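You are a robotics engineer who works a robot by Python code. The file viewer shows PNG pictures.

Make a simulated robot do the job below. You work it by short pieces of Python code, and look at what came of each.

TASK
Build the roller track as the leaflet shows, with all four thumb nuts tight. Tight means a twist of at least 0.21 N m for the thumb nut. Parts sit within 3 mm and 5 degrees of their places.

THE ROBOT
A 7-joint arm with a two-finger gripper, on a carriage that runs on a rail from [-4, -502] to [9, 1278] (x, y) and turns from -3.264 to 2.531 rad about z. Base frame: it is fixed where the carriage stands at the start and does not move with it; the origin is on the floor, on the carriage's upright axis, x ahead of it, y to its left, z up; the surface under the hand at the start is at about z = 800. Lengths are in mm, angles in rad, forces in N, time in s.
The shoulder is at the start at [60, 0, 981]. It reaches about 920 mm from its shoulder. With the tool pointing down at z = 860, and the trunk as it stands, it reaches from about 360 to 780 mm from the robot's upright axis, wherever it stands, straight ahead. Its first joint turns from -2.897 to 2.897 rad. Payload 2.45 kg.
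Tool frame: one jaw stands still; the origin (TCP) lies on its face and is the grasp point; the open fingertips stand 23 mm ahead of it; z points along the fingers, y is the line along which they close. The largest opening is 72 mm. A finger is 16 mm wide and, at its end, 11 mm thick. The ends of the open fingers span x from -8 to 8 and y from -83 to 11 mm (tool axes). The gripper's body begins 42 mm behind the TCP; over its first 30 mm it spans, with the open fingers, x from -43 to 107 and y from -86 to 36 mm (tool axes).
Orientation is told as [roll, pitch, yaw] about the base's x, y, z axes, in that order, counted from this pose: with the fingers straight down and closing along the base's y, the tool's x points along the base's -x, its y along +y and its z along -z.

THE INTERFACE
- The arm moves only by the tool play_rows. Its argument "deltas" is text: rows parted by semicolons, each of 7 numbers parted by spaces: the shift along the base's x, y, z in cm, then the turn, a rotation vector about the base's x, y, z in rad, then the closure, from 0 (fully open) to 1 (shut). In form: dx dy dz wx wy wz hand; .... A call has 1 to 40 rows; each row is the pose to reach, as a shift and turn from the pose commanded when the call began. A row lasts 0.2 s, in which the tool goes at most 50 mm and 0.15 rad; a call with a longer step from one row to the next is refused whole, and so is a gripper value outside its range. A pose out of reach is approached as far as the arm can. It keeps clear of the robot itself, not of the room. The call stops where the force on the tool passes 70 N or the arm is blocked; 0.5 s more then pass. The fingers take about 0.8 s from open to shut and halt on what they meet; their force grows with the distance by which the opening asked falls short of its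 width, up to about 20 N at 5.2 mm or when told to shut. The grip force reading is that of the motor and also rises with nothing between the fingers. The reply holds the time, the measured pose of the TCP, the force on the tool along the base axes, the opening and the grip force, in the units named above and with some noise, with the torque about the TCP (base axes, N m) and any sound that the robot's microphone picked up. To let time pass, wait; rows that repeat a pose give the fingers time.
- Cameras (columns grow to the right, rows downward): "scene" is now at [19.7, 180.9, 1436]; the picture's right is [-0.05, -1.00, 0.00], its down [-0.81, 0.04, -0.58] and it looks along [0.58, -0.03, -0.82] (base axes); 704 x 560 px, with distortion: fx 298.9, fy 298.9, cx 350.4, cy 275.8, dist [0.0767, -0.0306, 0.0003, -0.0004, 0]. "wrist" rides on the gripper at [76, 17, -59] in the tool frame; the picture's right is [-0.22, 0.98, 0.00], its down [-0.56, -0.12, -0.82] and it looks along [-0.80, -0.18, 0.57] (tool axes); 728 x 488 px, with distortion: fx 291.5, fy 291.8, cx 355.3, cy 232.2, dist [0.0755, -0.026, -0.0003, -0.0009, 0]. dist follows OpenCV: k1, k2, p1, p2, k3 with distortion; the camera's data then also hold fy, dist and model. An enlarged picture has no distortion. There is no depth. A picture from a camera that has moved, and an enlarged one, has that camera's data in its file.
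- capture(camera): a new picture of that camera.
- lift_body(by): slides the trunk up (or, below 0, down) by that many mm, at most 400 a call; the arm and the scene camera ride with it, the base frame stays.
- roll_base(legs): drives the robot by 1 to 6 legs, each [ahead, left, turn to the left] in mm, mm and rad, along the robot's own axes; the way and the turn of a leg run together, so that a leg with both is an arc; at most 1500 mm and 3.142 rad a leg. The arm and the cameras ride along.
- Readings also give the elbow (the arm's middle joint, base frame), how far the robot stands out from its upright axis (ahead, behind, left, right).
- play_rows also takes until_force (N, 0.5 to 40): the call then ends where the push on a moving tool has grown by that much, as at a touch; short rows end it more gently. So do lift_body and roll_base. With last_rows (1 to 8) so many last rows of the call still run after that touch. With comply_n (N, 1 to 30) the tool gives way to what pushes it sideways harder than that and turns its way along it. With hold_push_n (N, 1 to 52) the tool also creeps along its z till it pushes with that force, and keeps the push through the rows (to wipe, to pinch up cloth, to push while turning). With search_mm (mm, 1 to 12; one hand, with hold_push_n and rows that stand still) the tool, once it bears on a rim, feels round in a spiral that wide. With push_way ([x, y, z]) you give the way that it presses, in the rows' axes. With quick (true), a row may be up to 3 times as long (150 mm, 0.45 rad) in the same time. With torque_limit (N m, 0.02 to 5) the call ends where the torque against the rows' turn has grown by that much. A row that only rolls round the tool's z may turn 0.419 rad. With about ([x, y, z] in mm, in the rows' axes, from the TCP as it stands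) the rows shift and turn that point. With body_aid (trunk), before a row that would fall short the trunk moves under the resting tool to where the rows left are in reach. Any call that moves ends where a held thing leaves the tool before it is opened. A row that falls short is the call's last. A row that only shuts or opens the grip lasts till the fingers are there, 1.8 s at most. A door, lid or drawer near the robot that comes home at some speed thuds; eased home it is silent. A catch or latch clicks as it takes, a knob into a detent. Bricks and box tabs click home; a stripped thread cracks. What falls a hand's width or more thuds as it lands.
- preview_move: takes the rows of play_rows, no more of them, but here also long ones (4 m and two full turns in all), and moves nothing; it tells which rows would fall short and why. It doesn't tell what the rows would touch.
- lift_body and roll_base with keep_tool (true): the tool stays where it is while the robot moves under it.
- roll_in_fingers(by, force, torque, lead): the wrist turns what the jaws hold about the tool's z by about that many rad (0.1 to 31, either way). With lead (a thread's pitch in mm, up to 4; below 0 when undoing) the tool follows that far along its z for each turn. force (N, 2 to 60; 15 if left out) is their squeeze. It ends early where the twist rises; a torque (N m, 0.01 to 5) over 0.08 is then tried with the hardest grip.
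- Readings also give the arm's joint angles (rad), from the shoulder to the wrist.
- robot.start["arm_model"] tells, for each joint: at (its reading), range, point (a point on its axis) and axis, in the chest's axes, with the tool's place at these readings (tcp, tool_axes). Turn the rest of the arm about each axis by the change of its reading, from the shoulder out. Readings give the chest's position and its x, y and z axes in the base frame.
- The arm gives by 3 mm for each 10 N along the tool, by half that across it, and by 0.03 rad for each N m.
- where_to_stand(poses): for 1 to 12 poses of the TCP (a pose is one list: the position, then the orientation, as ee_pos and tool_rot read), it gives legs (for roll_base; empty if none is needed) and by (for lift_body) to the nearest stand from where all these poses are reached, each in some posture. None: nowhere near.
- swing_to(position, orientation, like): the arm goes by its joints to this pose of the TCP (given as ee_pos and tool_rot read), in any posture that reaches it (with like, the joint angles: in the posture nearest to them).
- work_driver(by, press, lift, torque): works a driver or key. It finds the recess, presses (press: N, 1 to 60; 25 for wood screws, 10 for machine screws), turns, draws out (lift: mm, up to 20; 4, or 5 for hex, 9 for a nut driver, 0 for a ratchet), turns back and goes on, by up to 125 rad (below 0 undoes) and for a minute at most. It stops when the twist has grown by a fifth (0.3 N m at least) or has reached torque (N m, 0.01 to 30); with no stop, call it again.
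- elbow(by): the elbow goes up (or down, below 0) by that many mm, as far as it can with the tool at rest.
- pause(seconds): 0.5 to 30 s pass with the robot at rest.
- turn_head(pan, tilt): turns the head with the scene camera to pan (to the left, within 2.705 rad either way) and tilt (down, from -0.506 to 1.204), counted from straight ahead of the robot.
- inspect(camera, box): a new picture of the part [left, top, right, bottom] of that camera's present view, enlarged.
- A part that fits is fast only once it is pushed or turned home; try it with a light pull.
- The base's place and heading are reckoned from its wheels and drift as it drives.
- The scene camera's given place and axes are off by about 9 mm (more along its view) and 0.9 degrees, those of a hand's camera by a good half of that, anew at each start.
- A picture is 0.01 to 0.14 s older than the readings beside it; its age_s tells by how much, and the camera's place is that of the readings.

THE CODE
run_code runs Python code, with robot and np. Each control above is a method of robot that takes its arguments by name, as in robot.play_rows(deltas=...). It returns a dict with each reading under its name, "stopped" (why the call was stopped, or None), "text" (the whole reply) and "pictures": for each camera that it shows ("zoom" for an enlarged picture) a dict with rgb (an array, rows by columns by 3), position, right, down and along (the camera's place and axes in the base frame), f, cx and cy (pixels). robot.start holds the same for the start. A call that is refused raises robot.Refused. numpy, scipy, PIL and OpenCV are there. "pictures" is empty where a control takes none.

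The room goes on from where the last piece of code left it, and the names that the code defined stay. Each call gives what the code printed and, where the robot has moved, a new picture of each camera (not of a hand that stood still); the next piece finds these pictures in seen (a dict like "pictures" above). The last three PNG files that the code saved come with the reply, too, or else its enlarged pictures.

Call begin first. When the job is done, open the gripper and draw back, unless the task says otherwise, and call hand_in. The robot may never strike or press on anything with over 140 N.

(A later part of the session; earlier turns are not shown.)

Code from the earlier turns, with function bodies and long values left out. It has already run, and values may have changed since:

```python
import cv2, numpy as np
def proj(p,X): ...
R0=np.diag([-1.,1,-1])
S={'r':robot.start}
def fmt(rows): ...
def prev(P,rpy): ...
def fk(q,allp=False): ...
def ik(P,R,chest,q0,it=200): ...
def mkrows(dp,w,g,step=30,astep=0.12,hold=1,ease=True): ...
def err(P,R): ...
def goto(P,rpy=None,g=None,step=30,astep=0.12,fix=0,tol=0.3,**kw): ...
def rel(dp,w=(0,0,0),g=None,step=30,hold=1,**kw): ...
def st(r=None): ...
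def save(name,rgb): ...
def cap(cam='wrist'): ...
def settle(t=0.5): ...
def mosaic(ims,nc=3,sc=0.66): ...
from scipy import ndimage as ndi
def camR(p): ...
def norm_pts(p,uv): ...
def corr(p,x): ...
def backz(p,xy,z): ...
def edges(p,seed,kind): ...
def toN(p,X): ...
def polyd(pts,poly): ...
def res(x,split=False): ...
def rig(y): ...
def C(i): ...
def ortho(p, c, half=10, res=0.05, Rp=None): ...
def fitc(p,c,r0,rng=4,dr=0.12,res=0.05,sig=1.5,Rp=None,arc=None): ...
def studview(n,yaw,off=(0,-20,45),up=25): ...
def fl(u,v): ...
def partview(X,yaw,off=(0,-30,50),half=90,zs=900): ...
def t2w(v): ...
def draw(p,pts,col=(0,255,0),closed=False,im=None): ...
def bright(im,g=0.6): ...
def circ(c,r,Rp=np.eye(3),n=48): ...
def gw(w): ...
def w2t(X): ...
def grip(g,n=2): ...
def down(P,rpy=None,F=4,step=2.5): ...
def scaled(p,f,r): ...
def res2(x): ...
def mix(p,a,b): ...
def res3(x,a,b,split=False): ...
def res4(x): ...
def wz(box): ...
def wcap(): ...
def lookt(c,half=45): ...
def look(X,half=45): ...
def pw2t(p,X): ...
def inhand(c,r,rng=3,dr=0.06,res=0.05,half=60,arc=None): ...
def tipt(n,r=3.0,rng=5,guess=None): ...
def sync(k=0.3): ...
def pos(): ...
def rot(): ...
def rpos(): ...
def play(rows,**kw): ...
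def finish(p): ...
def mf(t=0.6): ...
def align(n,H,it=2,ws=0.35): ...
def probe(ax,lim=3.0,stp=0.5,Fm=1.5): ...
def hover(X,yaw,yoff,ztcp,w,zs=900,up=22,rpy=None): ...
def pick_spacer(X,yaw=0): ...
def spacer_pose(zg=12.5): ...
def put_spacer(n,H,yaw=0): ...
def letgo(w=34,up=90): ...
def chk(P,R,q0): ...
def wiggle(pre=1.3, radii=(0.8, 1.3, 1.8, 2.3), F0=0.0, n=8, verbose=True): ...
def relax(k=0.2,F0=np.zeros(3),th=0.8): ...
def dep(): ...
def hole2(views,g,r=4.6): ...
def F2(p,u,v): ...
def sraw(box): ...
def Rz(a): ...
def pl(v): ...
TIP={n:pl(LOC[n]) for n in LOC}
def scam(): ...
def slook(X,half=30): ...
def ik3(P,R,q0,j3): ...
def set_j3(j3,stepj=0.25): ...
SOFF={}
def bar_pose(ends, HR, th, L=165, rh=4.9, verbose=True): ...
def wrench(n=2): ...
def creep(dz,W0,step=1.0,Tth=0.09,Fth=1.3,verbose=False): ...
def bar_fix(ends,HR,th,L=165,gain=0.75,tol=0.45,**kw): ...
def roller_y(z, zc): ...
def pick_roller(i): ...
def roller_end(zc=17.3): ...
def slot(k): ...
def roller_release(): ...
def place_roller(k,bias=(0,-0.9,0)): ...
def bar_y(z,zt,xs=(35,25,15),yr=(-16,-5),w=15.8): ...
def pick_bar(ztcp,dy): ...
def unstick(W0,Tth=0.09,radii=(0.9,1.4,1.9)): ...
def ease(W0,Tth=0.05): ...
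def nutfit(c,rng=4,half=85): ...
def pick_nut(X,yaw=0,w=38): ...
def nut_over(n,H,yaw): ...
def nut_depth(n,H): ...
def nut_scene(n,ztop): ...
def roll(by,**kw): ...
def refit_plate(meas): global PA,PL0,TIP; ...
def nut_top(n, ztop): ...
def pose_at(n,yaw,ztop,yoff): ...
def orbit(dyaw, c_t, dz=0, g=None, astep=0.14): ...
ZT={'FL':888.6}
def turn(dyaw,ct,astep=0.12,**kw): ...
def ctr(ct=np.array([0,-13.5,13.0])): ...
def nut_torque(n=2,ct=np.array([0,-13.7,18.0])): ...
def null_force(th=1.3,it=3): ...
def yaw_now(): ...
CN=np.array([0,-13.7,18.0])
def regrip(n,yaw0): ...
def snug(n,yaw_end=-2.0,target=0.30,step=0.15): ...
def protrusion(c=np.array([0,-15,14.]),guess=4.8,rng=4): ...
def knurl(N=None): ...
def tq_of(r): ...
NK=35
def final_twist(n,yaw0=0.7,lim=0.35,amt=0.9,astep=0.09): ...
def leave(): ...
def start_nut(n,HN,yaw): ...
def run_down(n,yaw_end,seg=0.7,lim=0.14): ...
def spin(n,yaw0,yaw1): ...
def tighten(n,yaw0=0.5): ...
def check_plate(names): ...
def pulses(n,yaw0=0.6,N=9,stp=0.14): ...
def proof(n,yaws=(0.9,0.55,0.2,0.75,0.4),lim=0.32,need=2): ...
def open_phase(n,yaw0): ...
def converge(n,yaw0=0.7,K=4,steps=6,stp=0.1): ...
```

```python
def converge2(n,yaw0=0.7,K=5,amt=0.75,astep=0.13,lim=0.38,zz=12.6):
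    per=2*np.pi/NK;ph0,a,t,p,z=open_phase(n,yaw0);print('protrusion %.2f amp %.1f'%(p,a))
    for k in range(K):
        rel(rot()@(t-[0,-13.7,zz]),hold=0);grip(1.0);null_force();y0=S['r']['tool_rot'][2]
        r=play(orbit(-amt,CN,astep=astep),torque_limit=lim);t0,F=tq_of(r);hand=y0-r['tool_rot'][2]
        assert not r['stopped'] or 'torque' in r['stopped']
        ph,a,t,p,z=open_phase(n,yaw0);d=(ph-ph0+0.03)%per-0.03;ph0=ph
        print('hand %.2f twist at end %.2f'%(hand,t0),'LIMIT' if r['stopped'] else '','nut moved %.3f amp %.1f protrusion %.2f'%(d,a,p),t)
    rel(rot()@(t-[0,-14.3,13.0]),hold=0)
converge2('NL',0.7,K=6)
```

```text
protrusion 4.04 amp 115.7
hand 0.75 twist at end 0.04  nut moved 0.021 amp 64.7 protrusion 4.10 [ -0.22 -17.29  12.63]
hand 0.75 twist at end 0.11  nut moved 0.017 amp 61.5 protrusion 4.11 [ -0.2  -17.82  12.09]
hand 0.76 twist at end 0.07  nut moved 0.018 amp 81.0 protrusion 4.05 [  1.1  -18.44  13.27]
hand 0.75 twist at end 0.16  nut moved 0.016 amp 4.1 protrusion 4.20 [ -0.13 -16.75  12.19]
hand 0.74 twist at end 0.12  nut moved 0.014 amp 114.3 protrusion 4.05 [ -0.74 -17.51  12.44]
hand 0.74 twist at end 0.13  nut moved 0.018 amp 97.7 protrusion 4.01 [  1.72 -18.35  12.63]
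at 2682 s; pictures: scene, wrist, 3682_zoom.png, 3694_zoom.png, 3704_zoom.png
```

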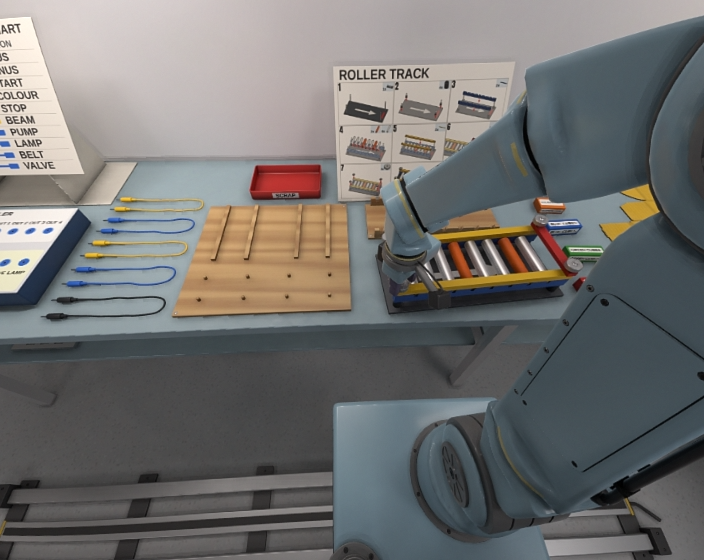

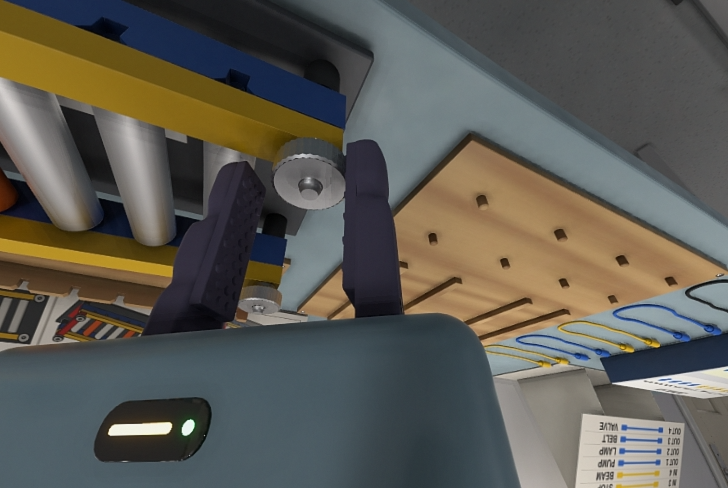

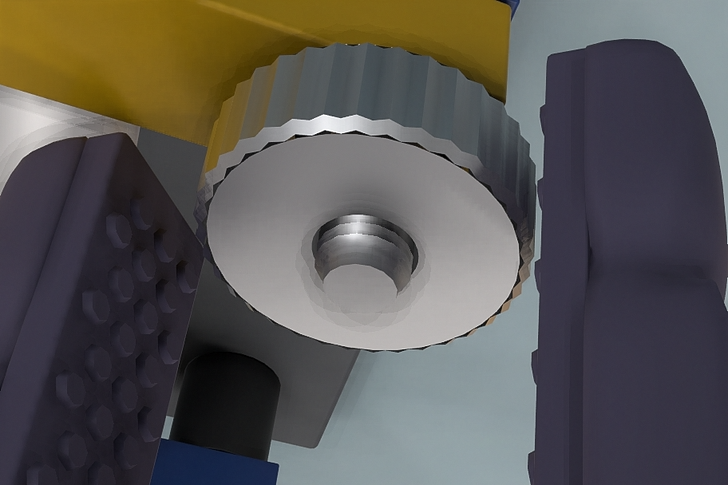

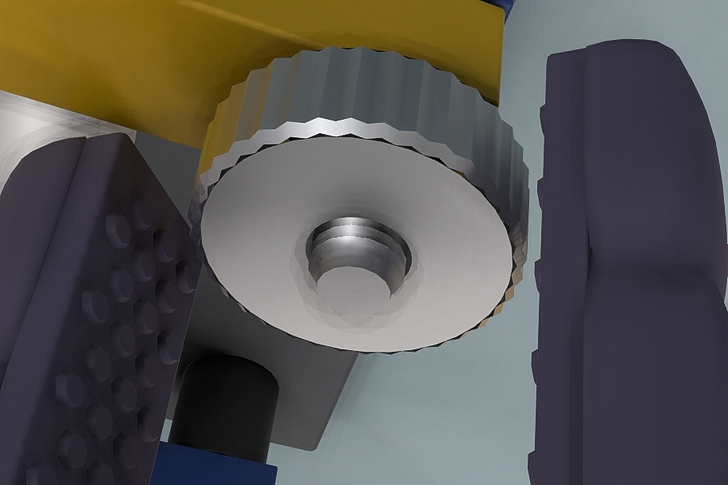

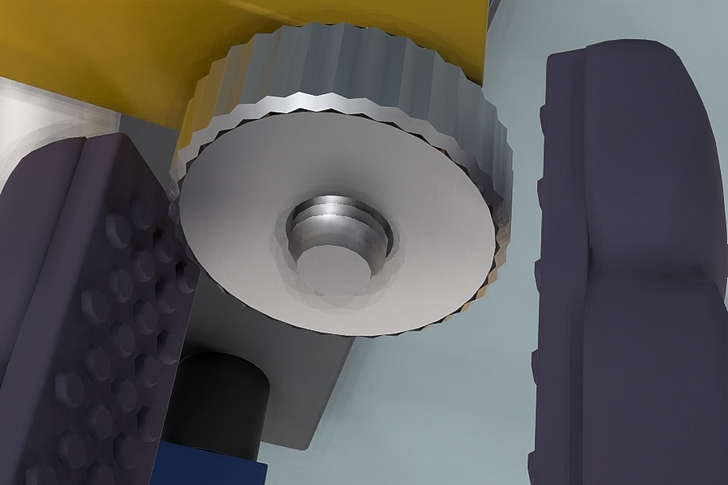

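```python
def visit(n,yaw=0.7):
    P,R=pose_at(n,yaw,ZT[n],-17.5)
    goto([pos()[0],pos()[1],960]);goto([P[0],P[1],960],R,g=gw(36));goto(P+[0,0,22],R);settle()
    c=w2t(np.r_[TIP[n][:2],ZT[n]]);z=lookt(c,85);g=fitc(z['T'],c,12.95,rng=5,dr=0.035,res=0.1,Rp=R0);Sx=scaled(z['T'],g,12.95);t=(g['X']+Sx)/2
    print('hover',c,g['X'],Sx,round(g['r'],2));assert np.linalg.norm(t[:2]-[0,-17.5])<4.5 and abs(g['r']-12.95)<0.4
    d=rot()@(t-[0,-17.5,13]);rel([d[0],d[1],0])
    r=rel([0,0,ZT[n]+13.0-pos()[2]],step=2.5,until_force=3.5);settle();assert not r['stopped']
    c=np.array([0,-17.5,13.]);z=lookt(c,85);g=fitc(z['T'],c,12.95,rng=4,dr=0.035,res=0.1,Rp=R0);Sx=scaled(z['T'],g,12.95);t=(g['X']+Sx)/2
    print('down',t,round(g['r'],2));ZT[n]=pos()[2]-t[2]
    rel(rot()@(t-[0,-14.3,13.0]),hold=0)
leave(); visit('FL'); ims=converge('FL',0.7,K=3)
```

```text
hover [  0.12 -17.51  35.39] [  1.37 -17.83  35.39] [  0.4  -18.33  36.74] 12.77
down [ -0.73 -18.56  13.37] 12.82
protrusion 4.22 amp 0.8
twists [0.26, 0.27, 0.25, 0.13, 0.09, 0.14] nut moved 0.076 amp 91.9 protrusion 4.05 [  0.39 -17.27  12.57]
twists [0.33, 0.23, 0.2, 0.16, 0.1, 0.21] nut moved 0.020 amp 71.9 protrusion 4.08 [ -0.41 -18.6   12.76]
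twists [0.18, 0.26, 0.2, 0.16, 0.14, 0.12] nut moved 0.018 amp 2.3 protrusion 4.20 [  1.92 -16.85  11.96]
at 2725 s; pictures: scene, wrist, 3741_zoom.png, 3758_zoom.png, 3773_zoom.png
```

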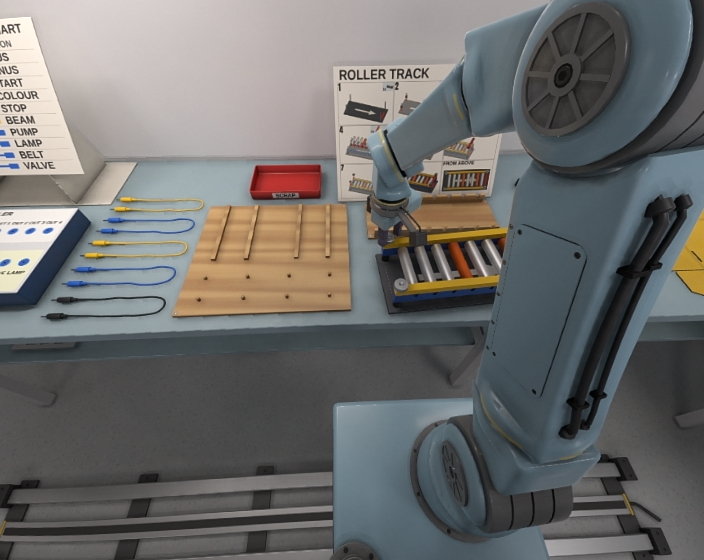

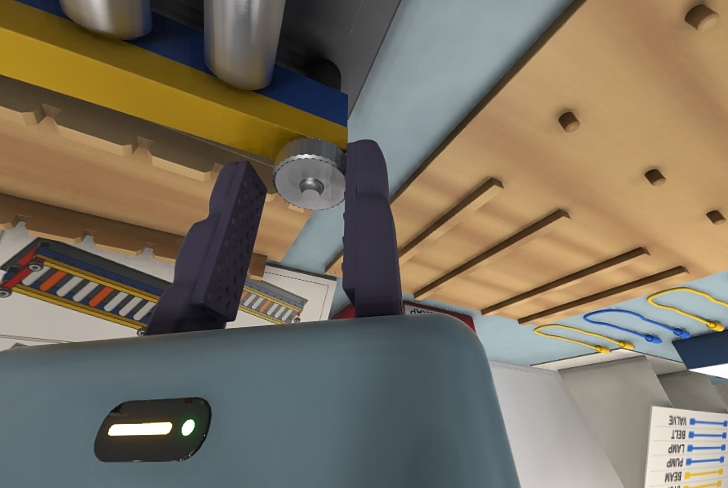

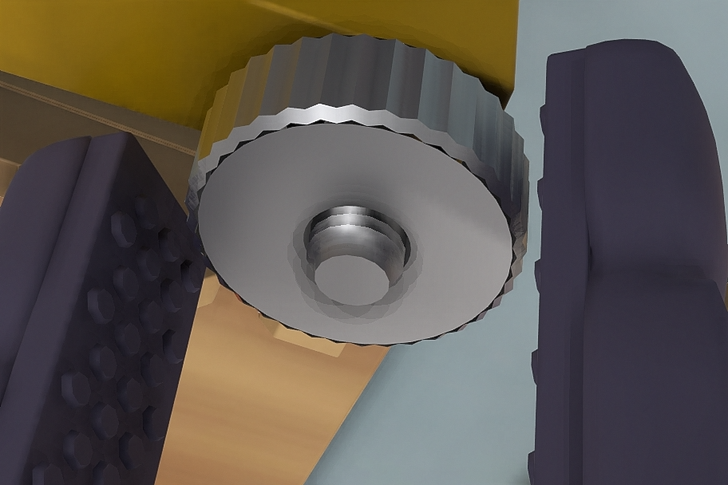

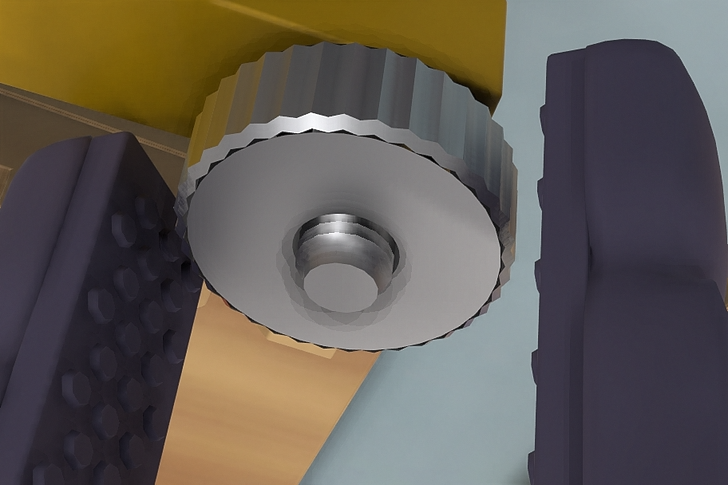

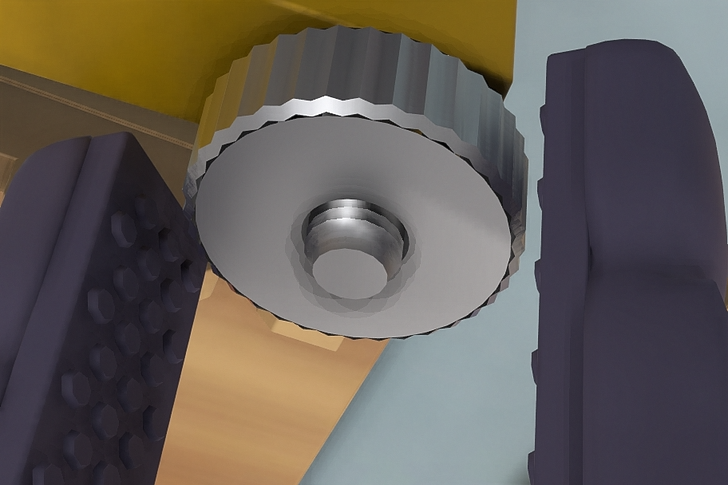

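```python
ims=converge('FL',0.7,K=2); leave(); visit('FR'); ims=converge('FR',0.7,K=3)
```

```text
protrusion 4.08 amp 109.6
twists [0.18, 0.28, 0.27, 0.17, 0.13, -0.0] nut moved 0.019 amp 4.6 protrusion 4.20 [ -0.91 -16.8   13.05]
twists [0.16, 0.28, 0.22, 0.15, 0.11, 0.02] nut moved 0.020 amp 100.3 protrusion 4.06 [ -1.46 -18.02  12.86]
hover [ -0.56 -17.67  35.54] [ -1.23 -18.72  35.54] [ -1.95 -19.09  36.5 ] 12.82
down [ -1.   -17.99  12.87] 13.0
protrusion 4.33 amp 83.8
twists [0.22, 0.15, 0.14, 0.11, 0.23, 0.28] nut moved 0.025 amp 1.9 protrusion 4.45 [  0.35 -17.13  13.21]
twists [0.28, 0.16, 0.12, 0.04, 0.25, 0.28] nut moved 0.050 amp 6.3 protrusion 4.42 [ -0.27 -16.91  12.23]
twists [0.26, 0.18, 0.17, 0.02, 0.18, 0.33] nut moved 0.035 amp 74.7 protrusion 4.33 [  0.34 -17.05  13.35]
at 2796 s; pictures: scene, wrist, 3852_zoom.png, 3869_zoom.png, 3886_zoom.png
```

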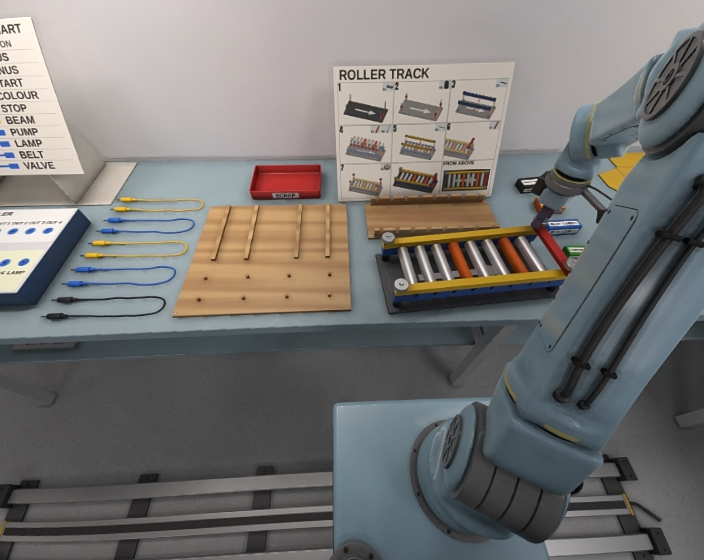

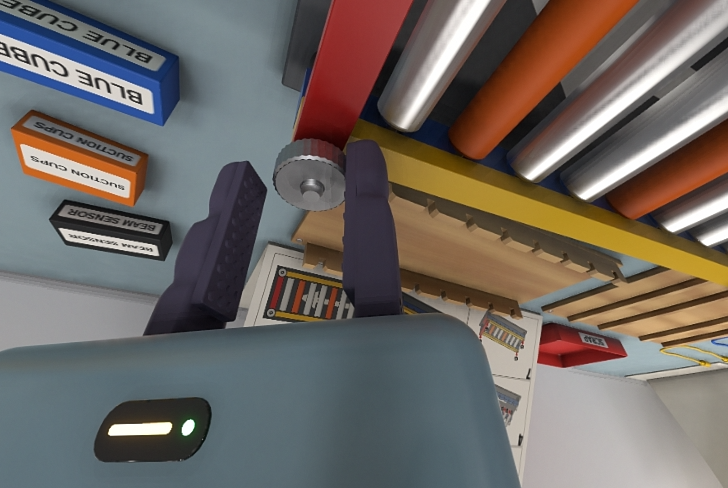

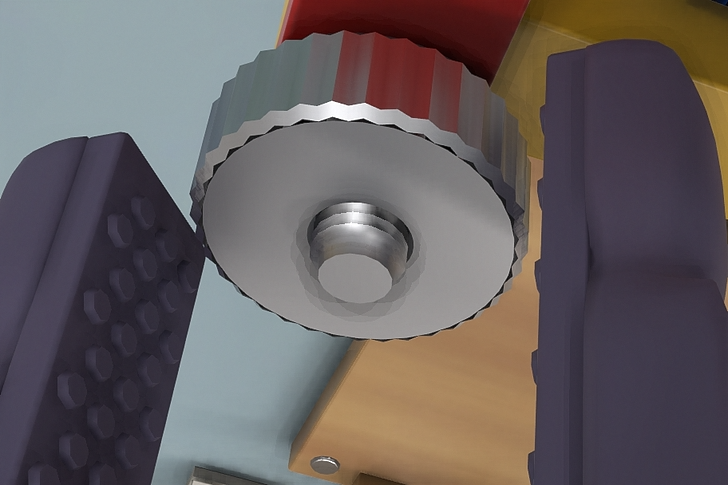

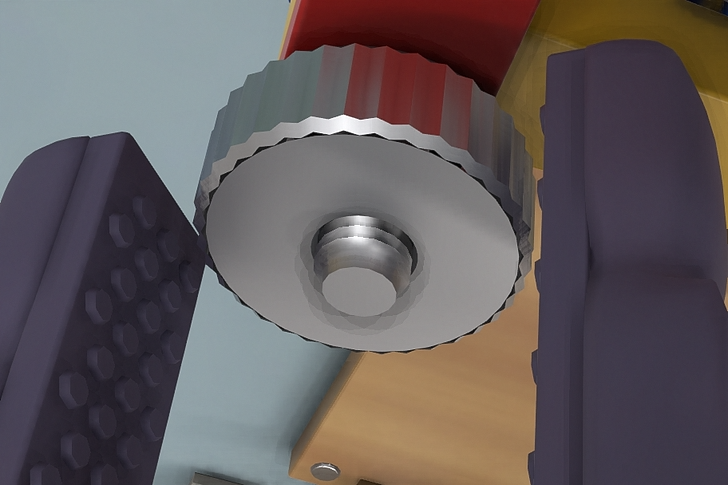

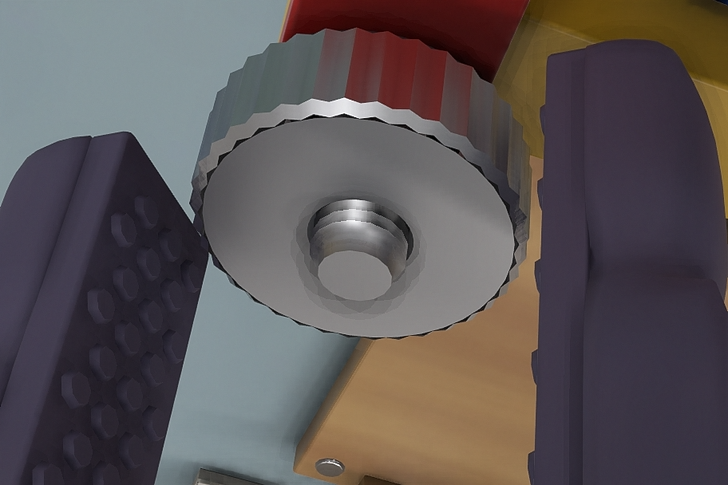

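```python
ims=converge('FR',0.7,K=2); leave(); visit('NR'); st(); ims=converge('NR',0.7,K=4)
```

```text
protrusion 4.36 amp 75.6
twists [0.15, 0.19, 0.14, 0.1, 0.07, 0.21] nut moved 0.023 amp 6.9 protrusion 4.38 [  0.56 -17.92  12.97]
twists [0.29, 0.15, 0.2, 0.15, 0.09, 0.26] nut moved 0.038 amp 105.3 protrusion 4.32 [ -0.69 -17.61  12.2 ]
hover [  0.1  -17.7   34.92] [  0.97 -19.1   34.92] [  0.82 -19.18  35.13] 12.92
down [  0.53 -17.08  13.44] 12.8
t 2832.0 pos [366.8, -142.6, 906.7] rot [0.0, 0.0, 0.7] F [0.3, 0.4, -0.3] T [0.0, -0.01, -0.01] w 35.5 0.1 q [0.627, 0.232, -0.051, 2.114, -0.229, 0.929, -1.634]
   > joints allow a turn about the tool's z of: [6.283, -1.571]
protrusion 4.31 amp 72.0
twists [0.2, 0.23, 0.24, 0.18, 0.13, 0.06] nut moved 0.028 amp 115.6 protrusion 4.26 [ -0.55 -17.89  12.93]
twists [0.18, 0.25, 0.23, 0.15, 0.12, 0.05] nut moved 0.020 amp 8.8 protrusion 4.38 [  0.24 -17.72  12.21]
twists [0.07, 0.26, 0.2, 0.16, 0.16, 0.07] nut moved 0.026 amp 78.2 protrusion 4.31 [  0.4  -17.2   13.04]
twists [0.08, 0.22, 0.21, 0.19, 0.13, 0.11] nut moved 0.023 amp 82.4 protrusion 4.28 [ -0.39 -18.03  12.67]
at 2874 s; pictures: scene, wrist, 3980_zoom.png, 3997_zoom.png, 4012_zoom.png
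```

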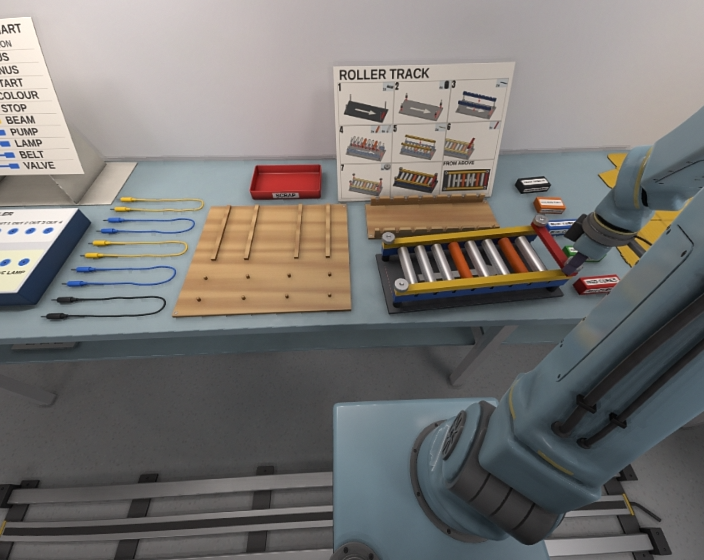

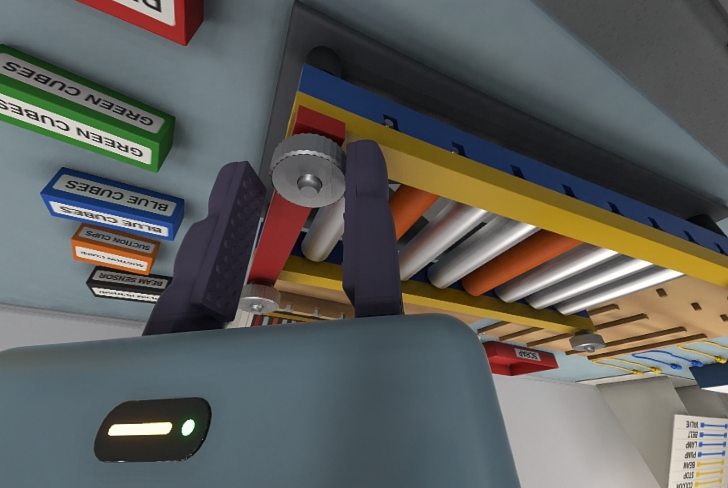

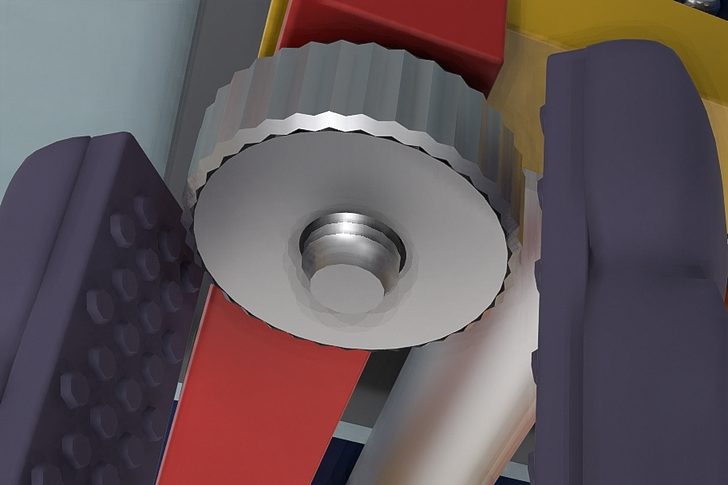

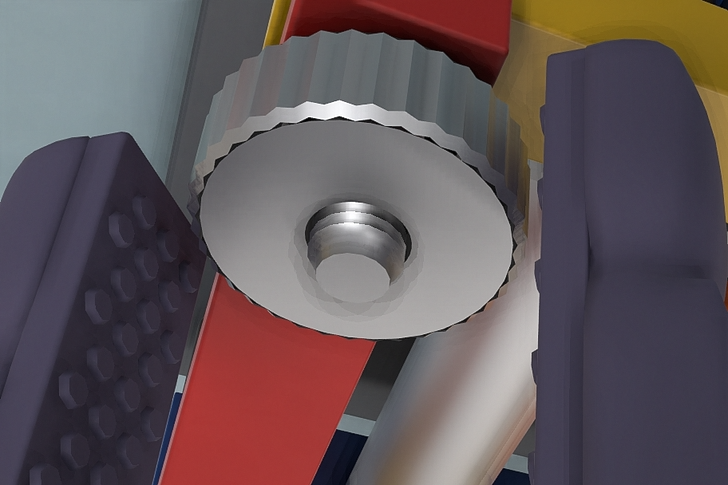

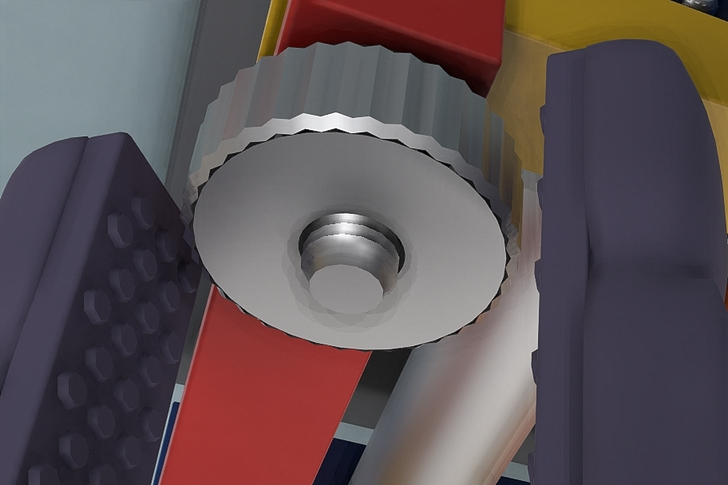

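```python
leave(); goto([pos()[0],pos()[1],1000]); goto([450,-260,1050],[0,0,0],g=0.0); settle(); st()
z1=robot.inspect(camera='scene',box=[325,55,525,210])['pictures']['zoom']; save('leaf.png',z1['rgb'])
z2=robot.inspect(camera='scene',box=[365,185,605,330])['pictures']['zoom']; save('track.png',z2['rgb'])
z3=robot.inspect(camera='scene',box=[385,155,497,200])['pictures']['zoom']; save('leaf2.png',z3['rgb'])
```

```text
t 2879.8 pos [451.3, -258.7, 1050.7] rot [0.004, -0.002, -0.001] F [0.2, -0.2, 0.5] T [0.02, -0.03, -0.01] w 71.8 0.1 q [0.625, 0.436, -0.188, 1.325, -0.417, 1.665, -1.312]
   > mean force: [-0.05, 0.28, 0.29]
at 2880 s; pictures: scene, wrist, leaf.png, track.png, leaf2.png
```

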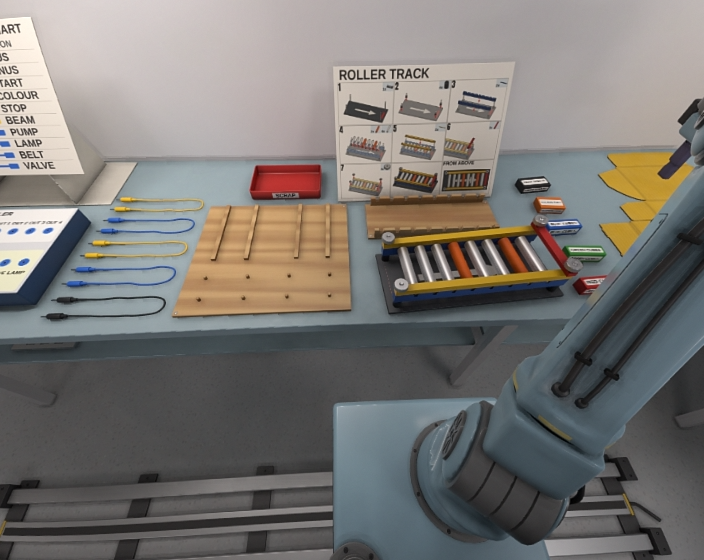

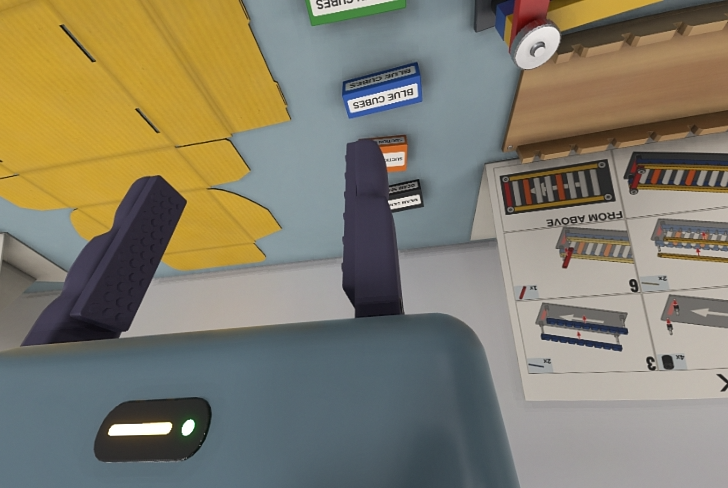

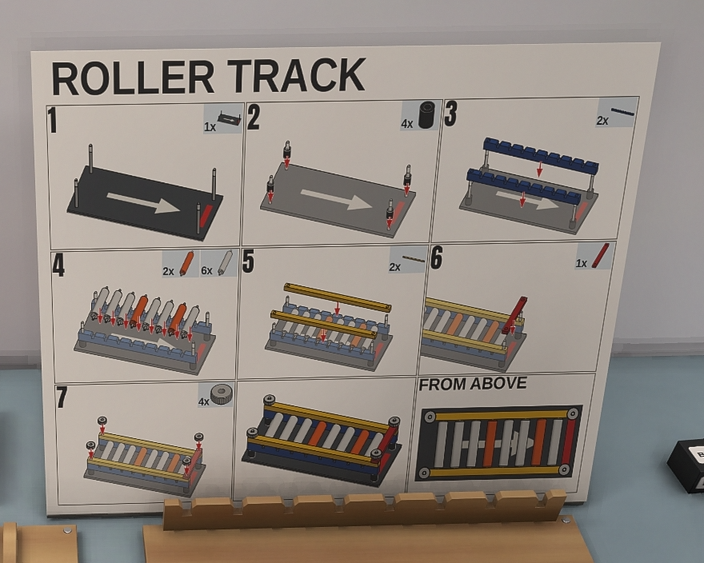

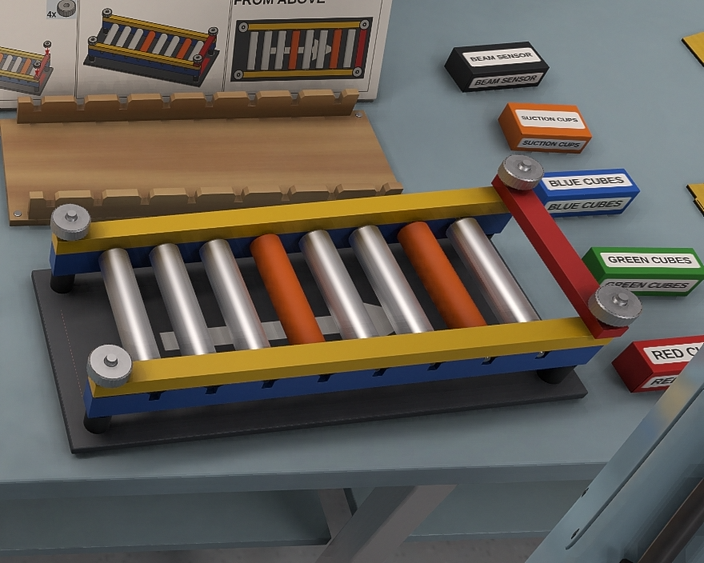

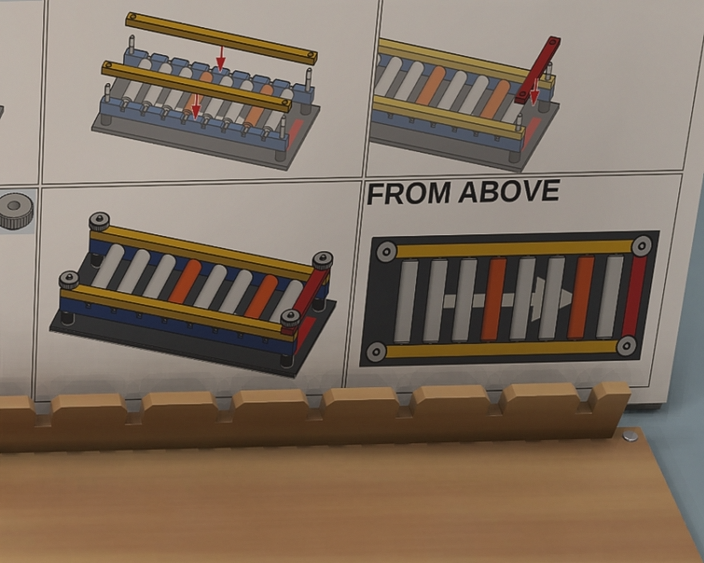

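```python
IM=[]
try: m=check_plate([n for n in ['FL','NL','NR','FR'] if n in SOFF])
except Exception as e: print('check',repr(e))
ims=[cv2.resize(bright(slook(TIP[n]-[0,0,30],45)['rgb']),(500,400)) for n in ['FL','FR','NL','NR']]
save('corners.png',np.vstack([np.hstack(ims[:2]),np.hstack(ims[2:])]))
```

```text
FL [0.01 0.04 0.  ] 2.94 2.86
NL [-0.1  0.1  0. ] 2.96 3.43
NR [-0.08  0.16  0.  ] 2.94 2.4
FR [-0.09  0.09  0.  ] 2.94 2.27
at 2880 s; pictures: corners.png
```

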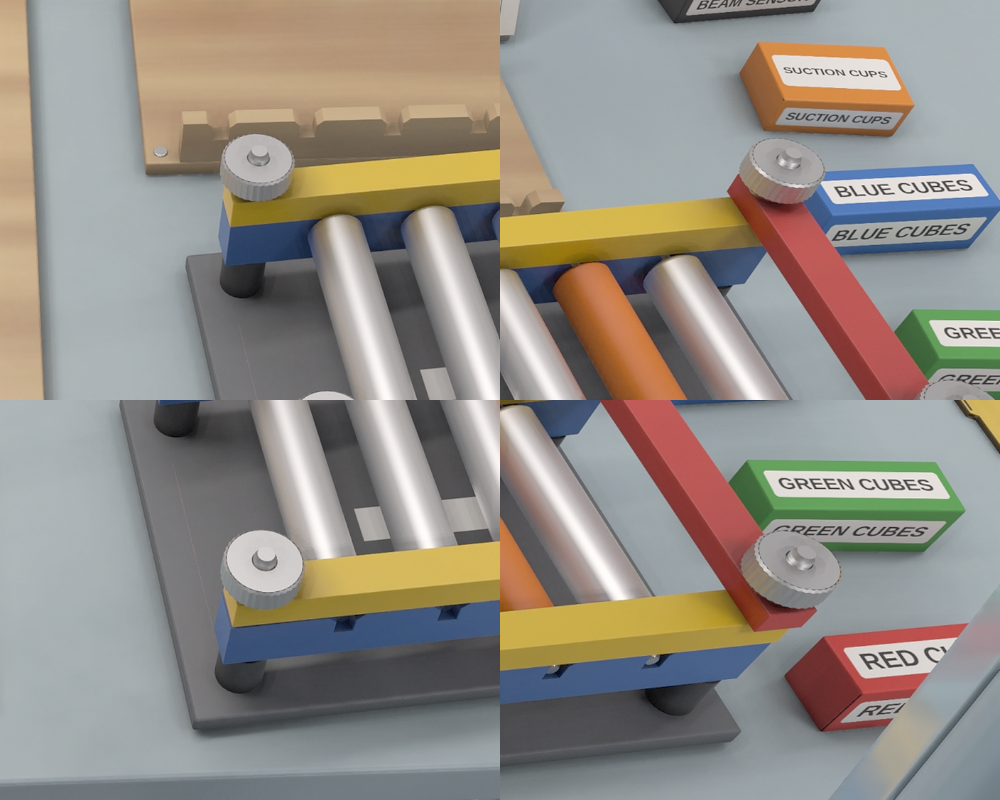

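Request:
hand_in()

```text
Handed in.
```

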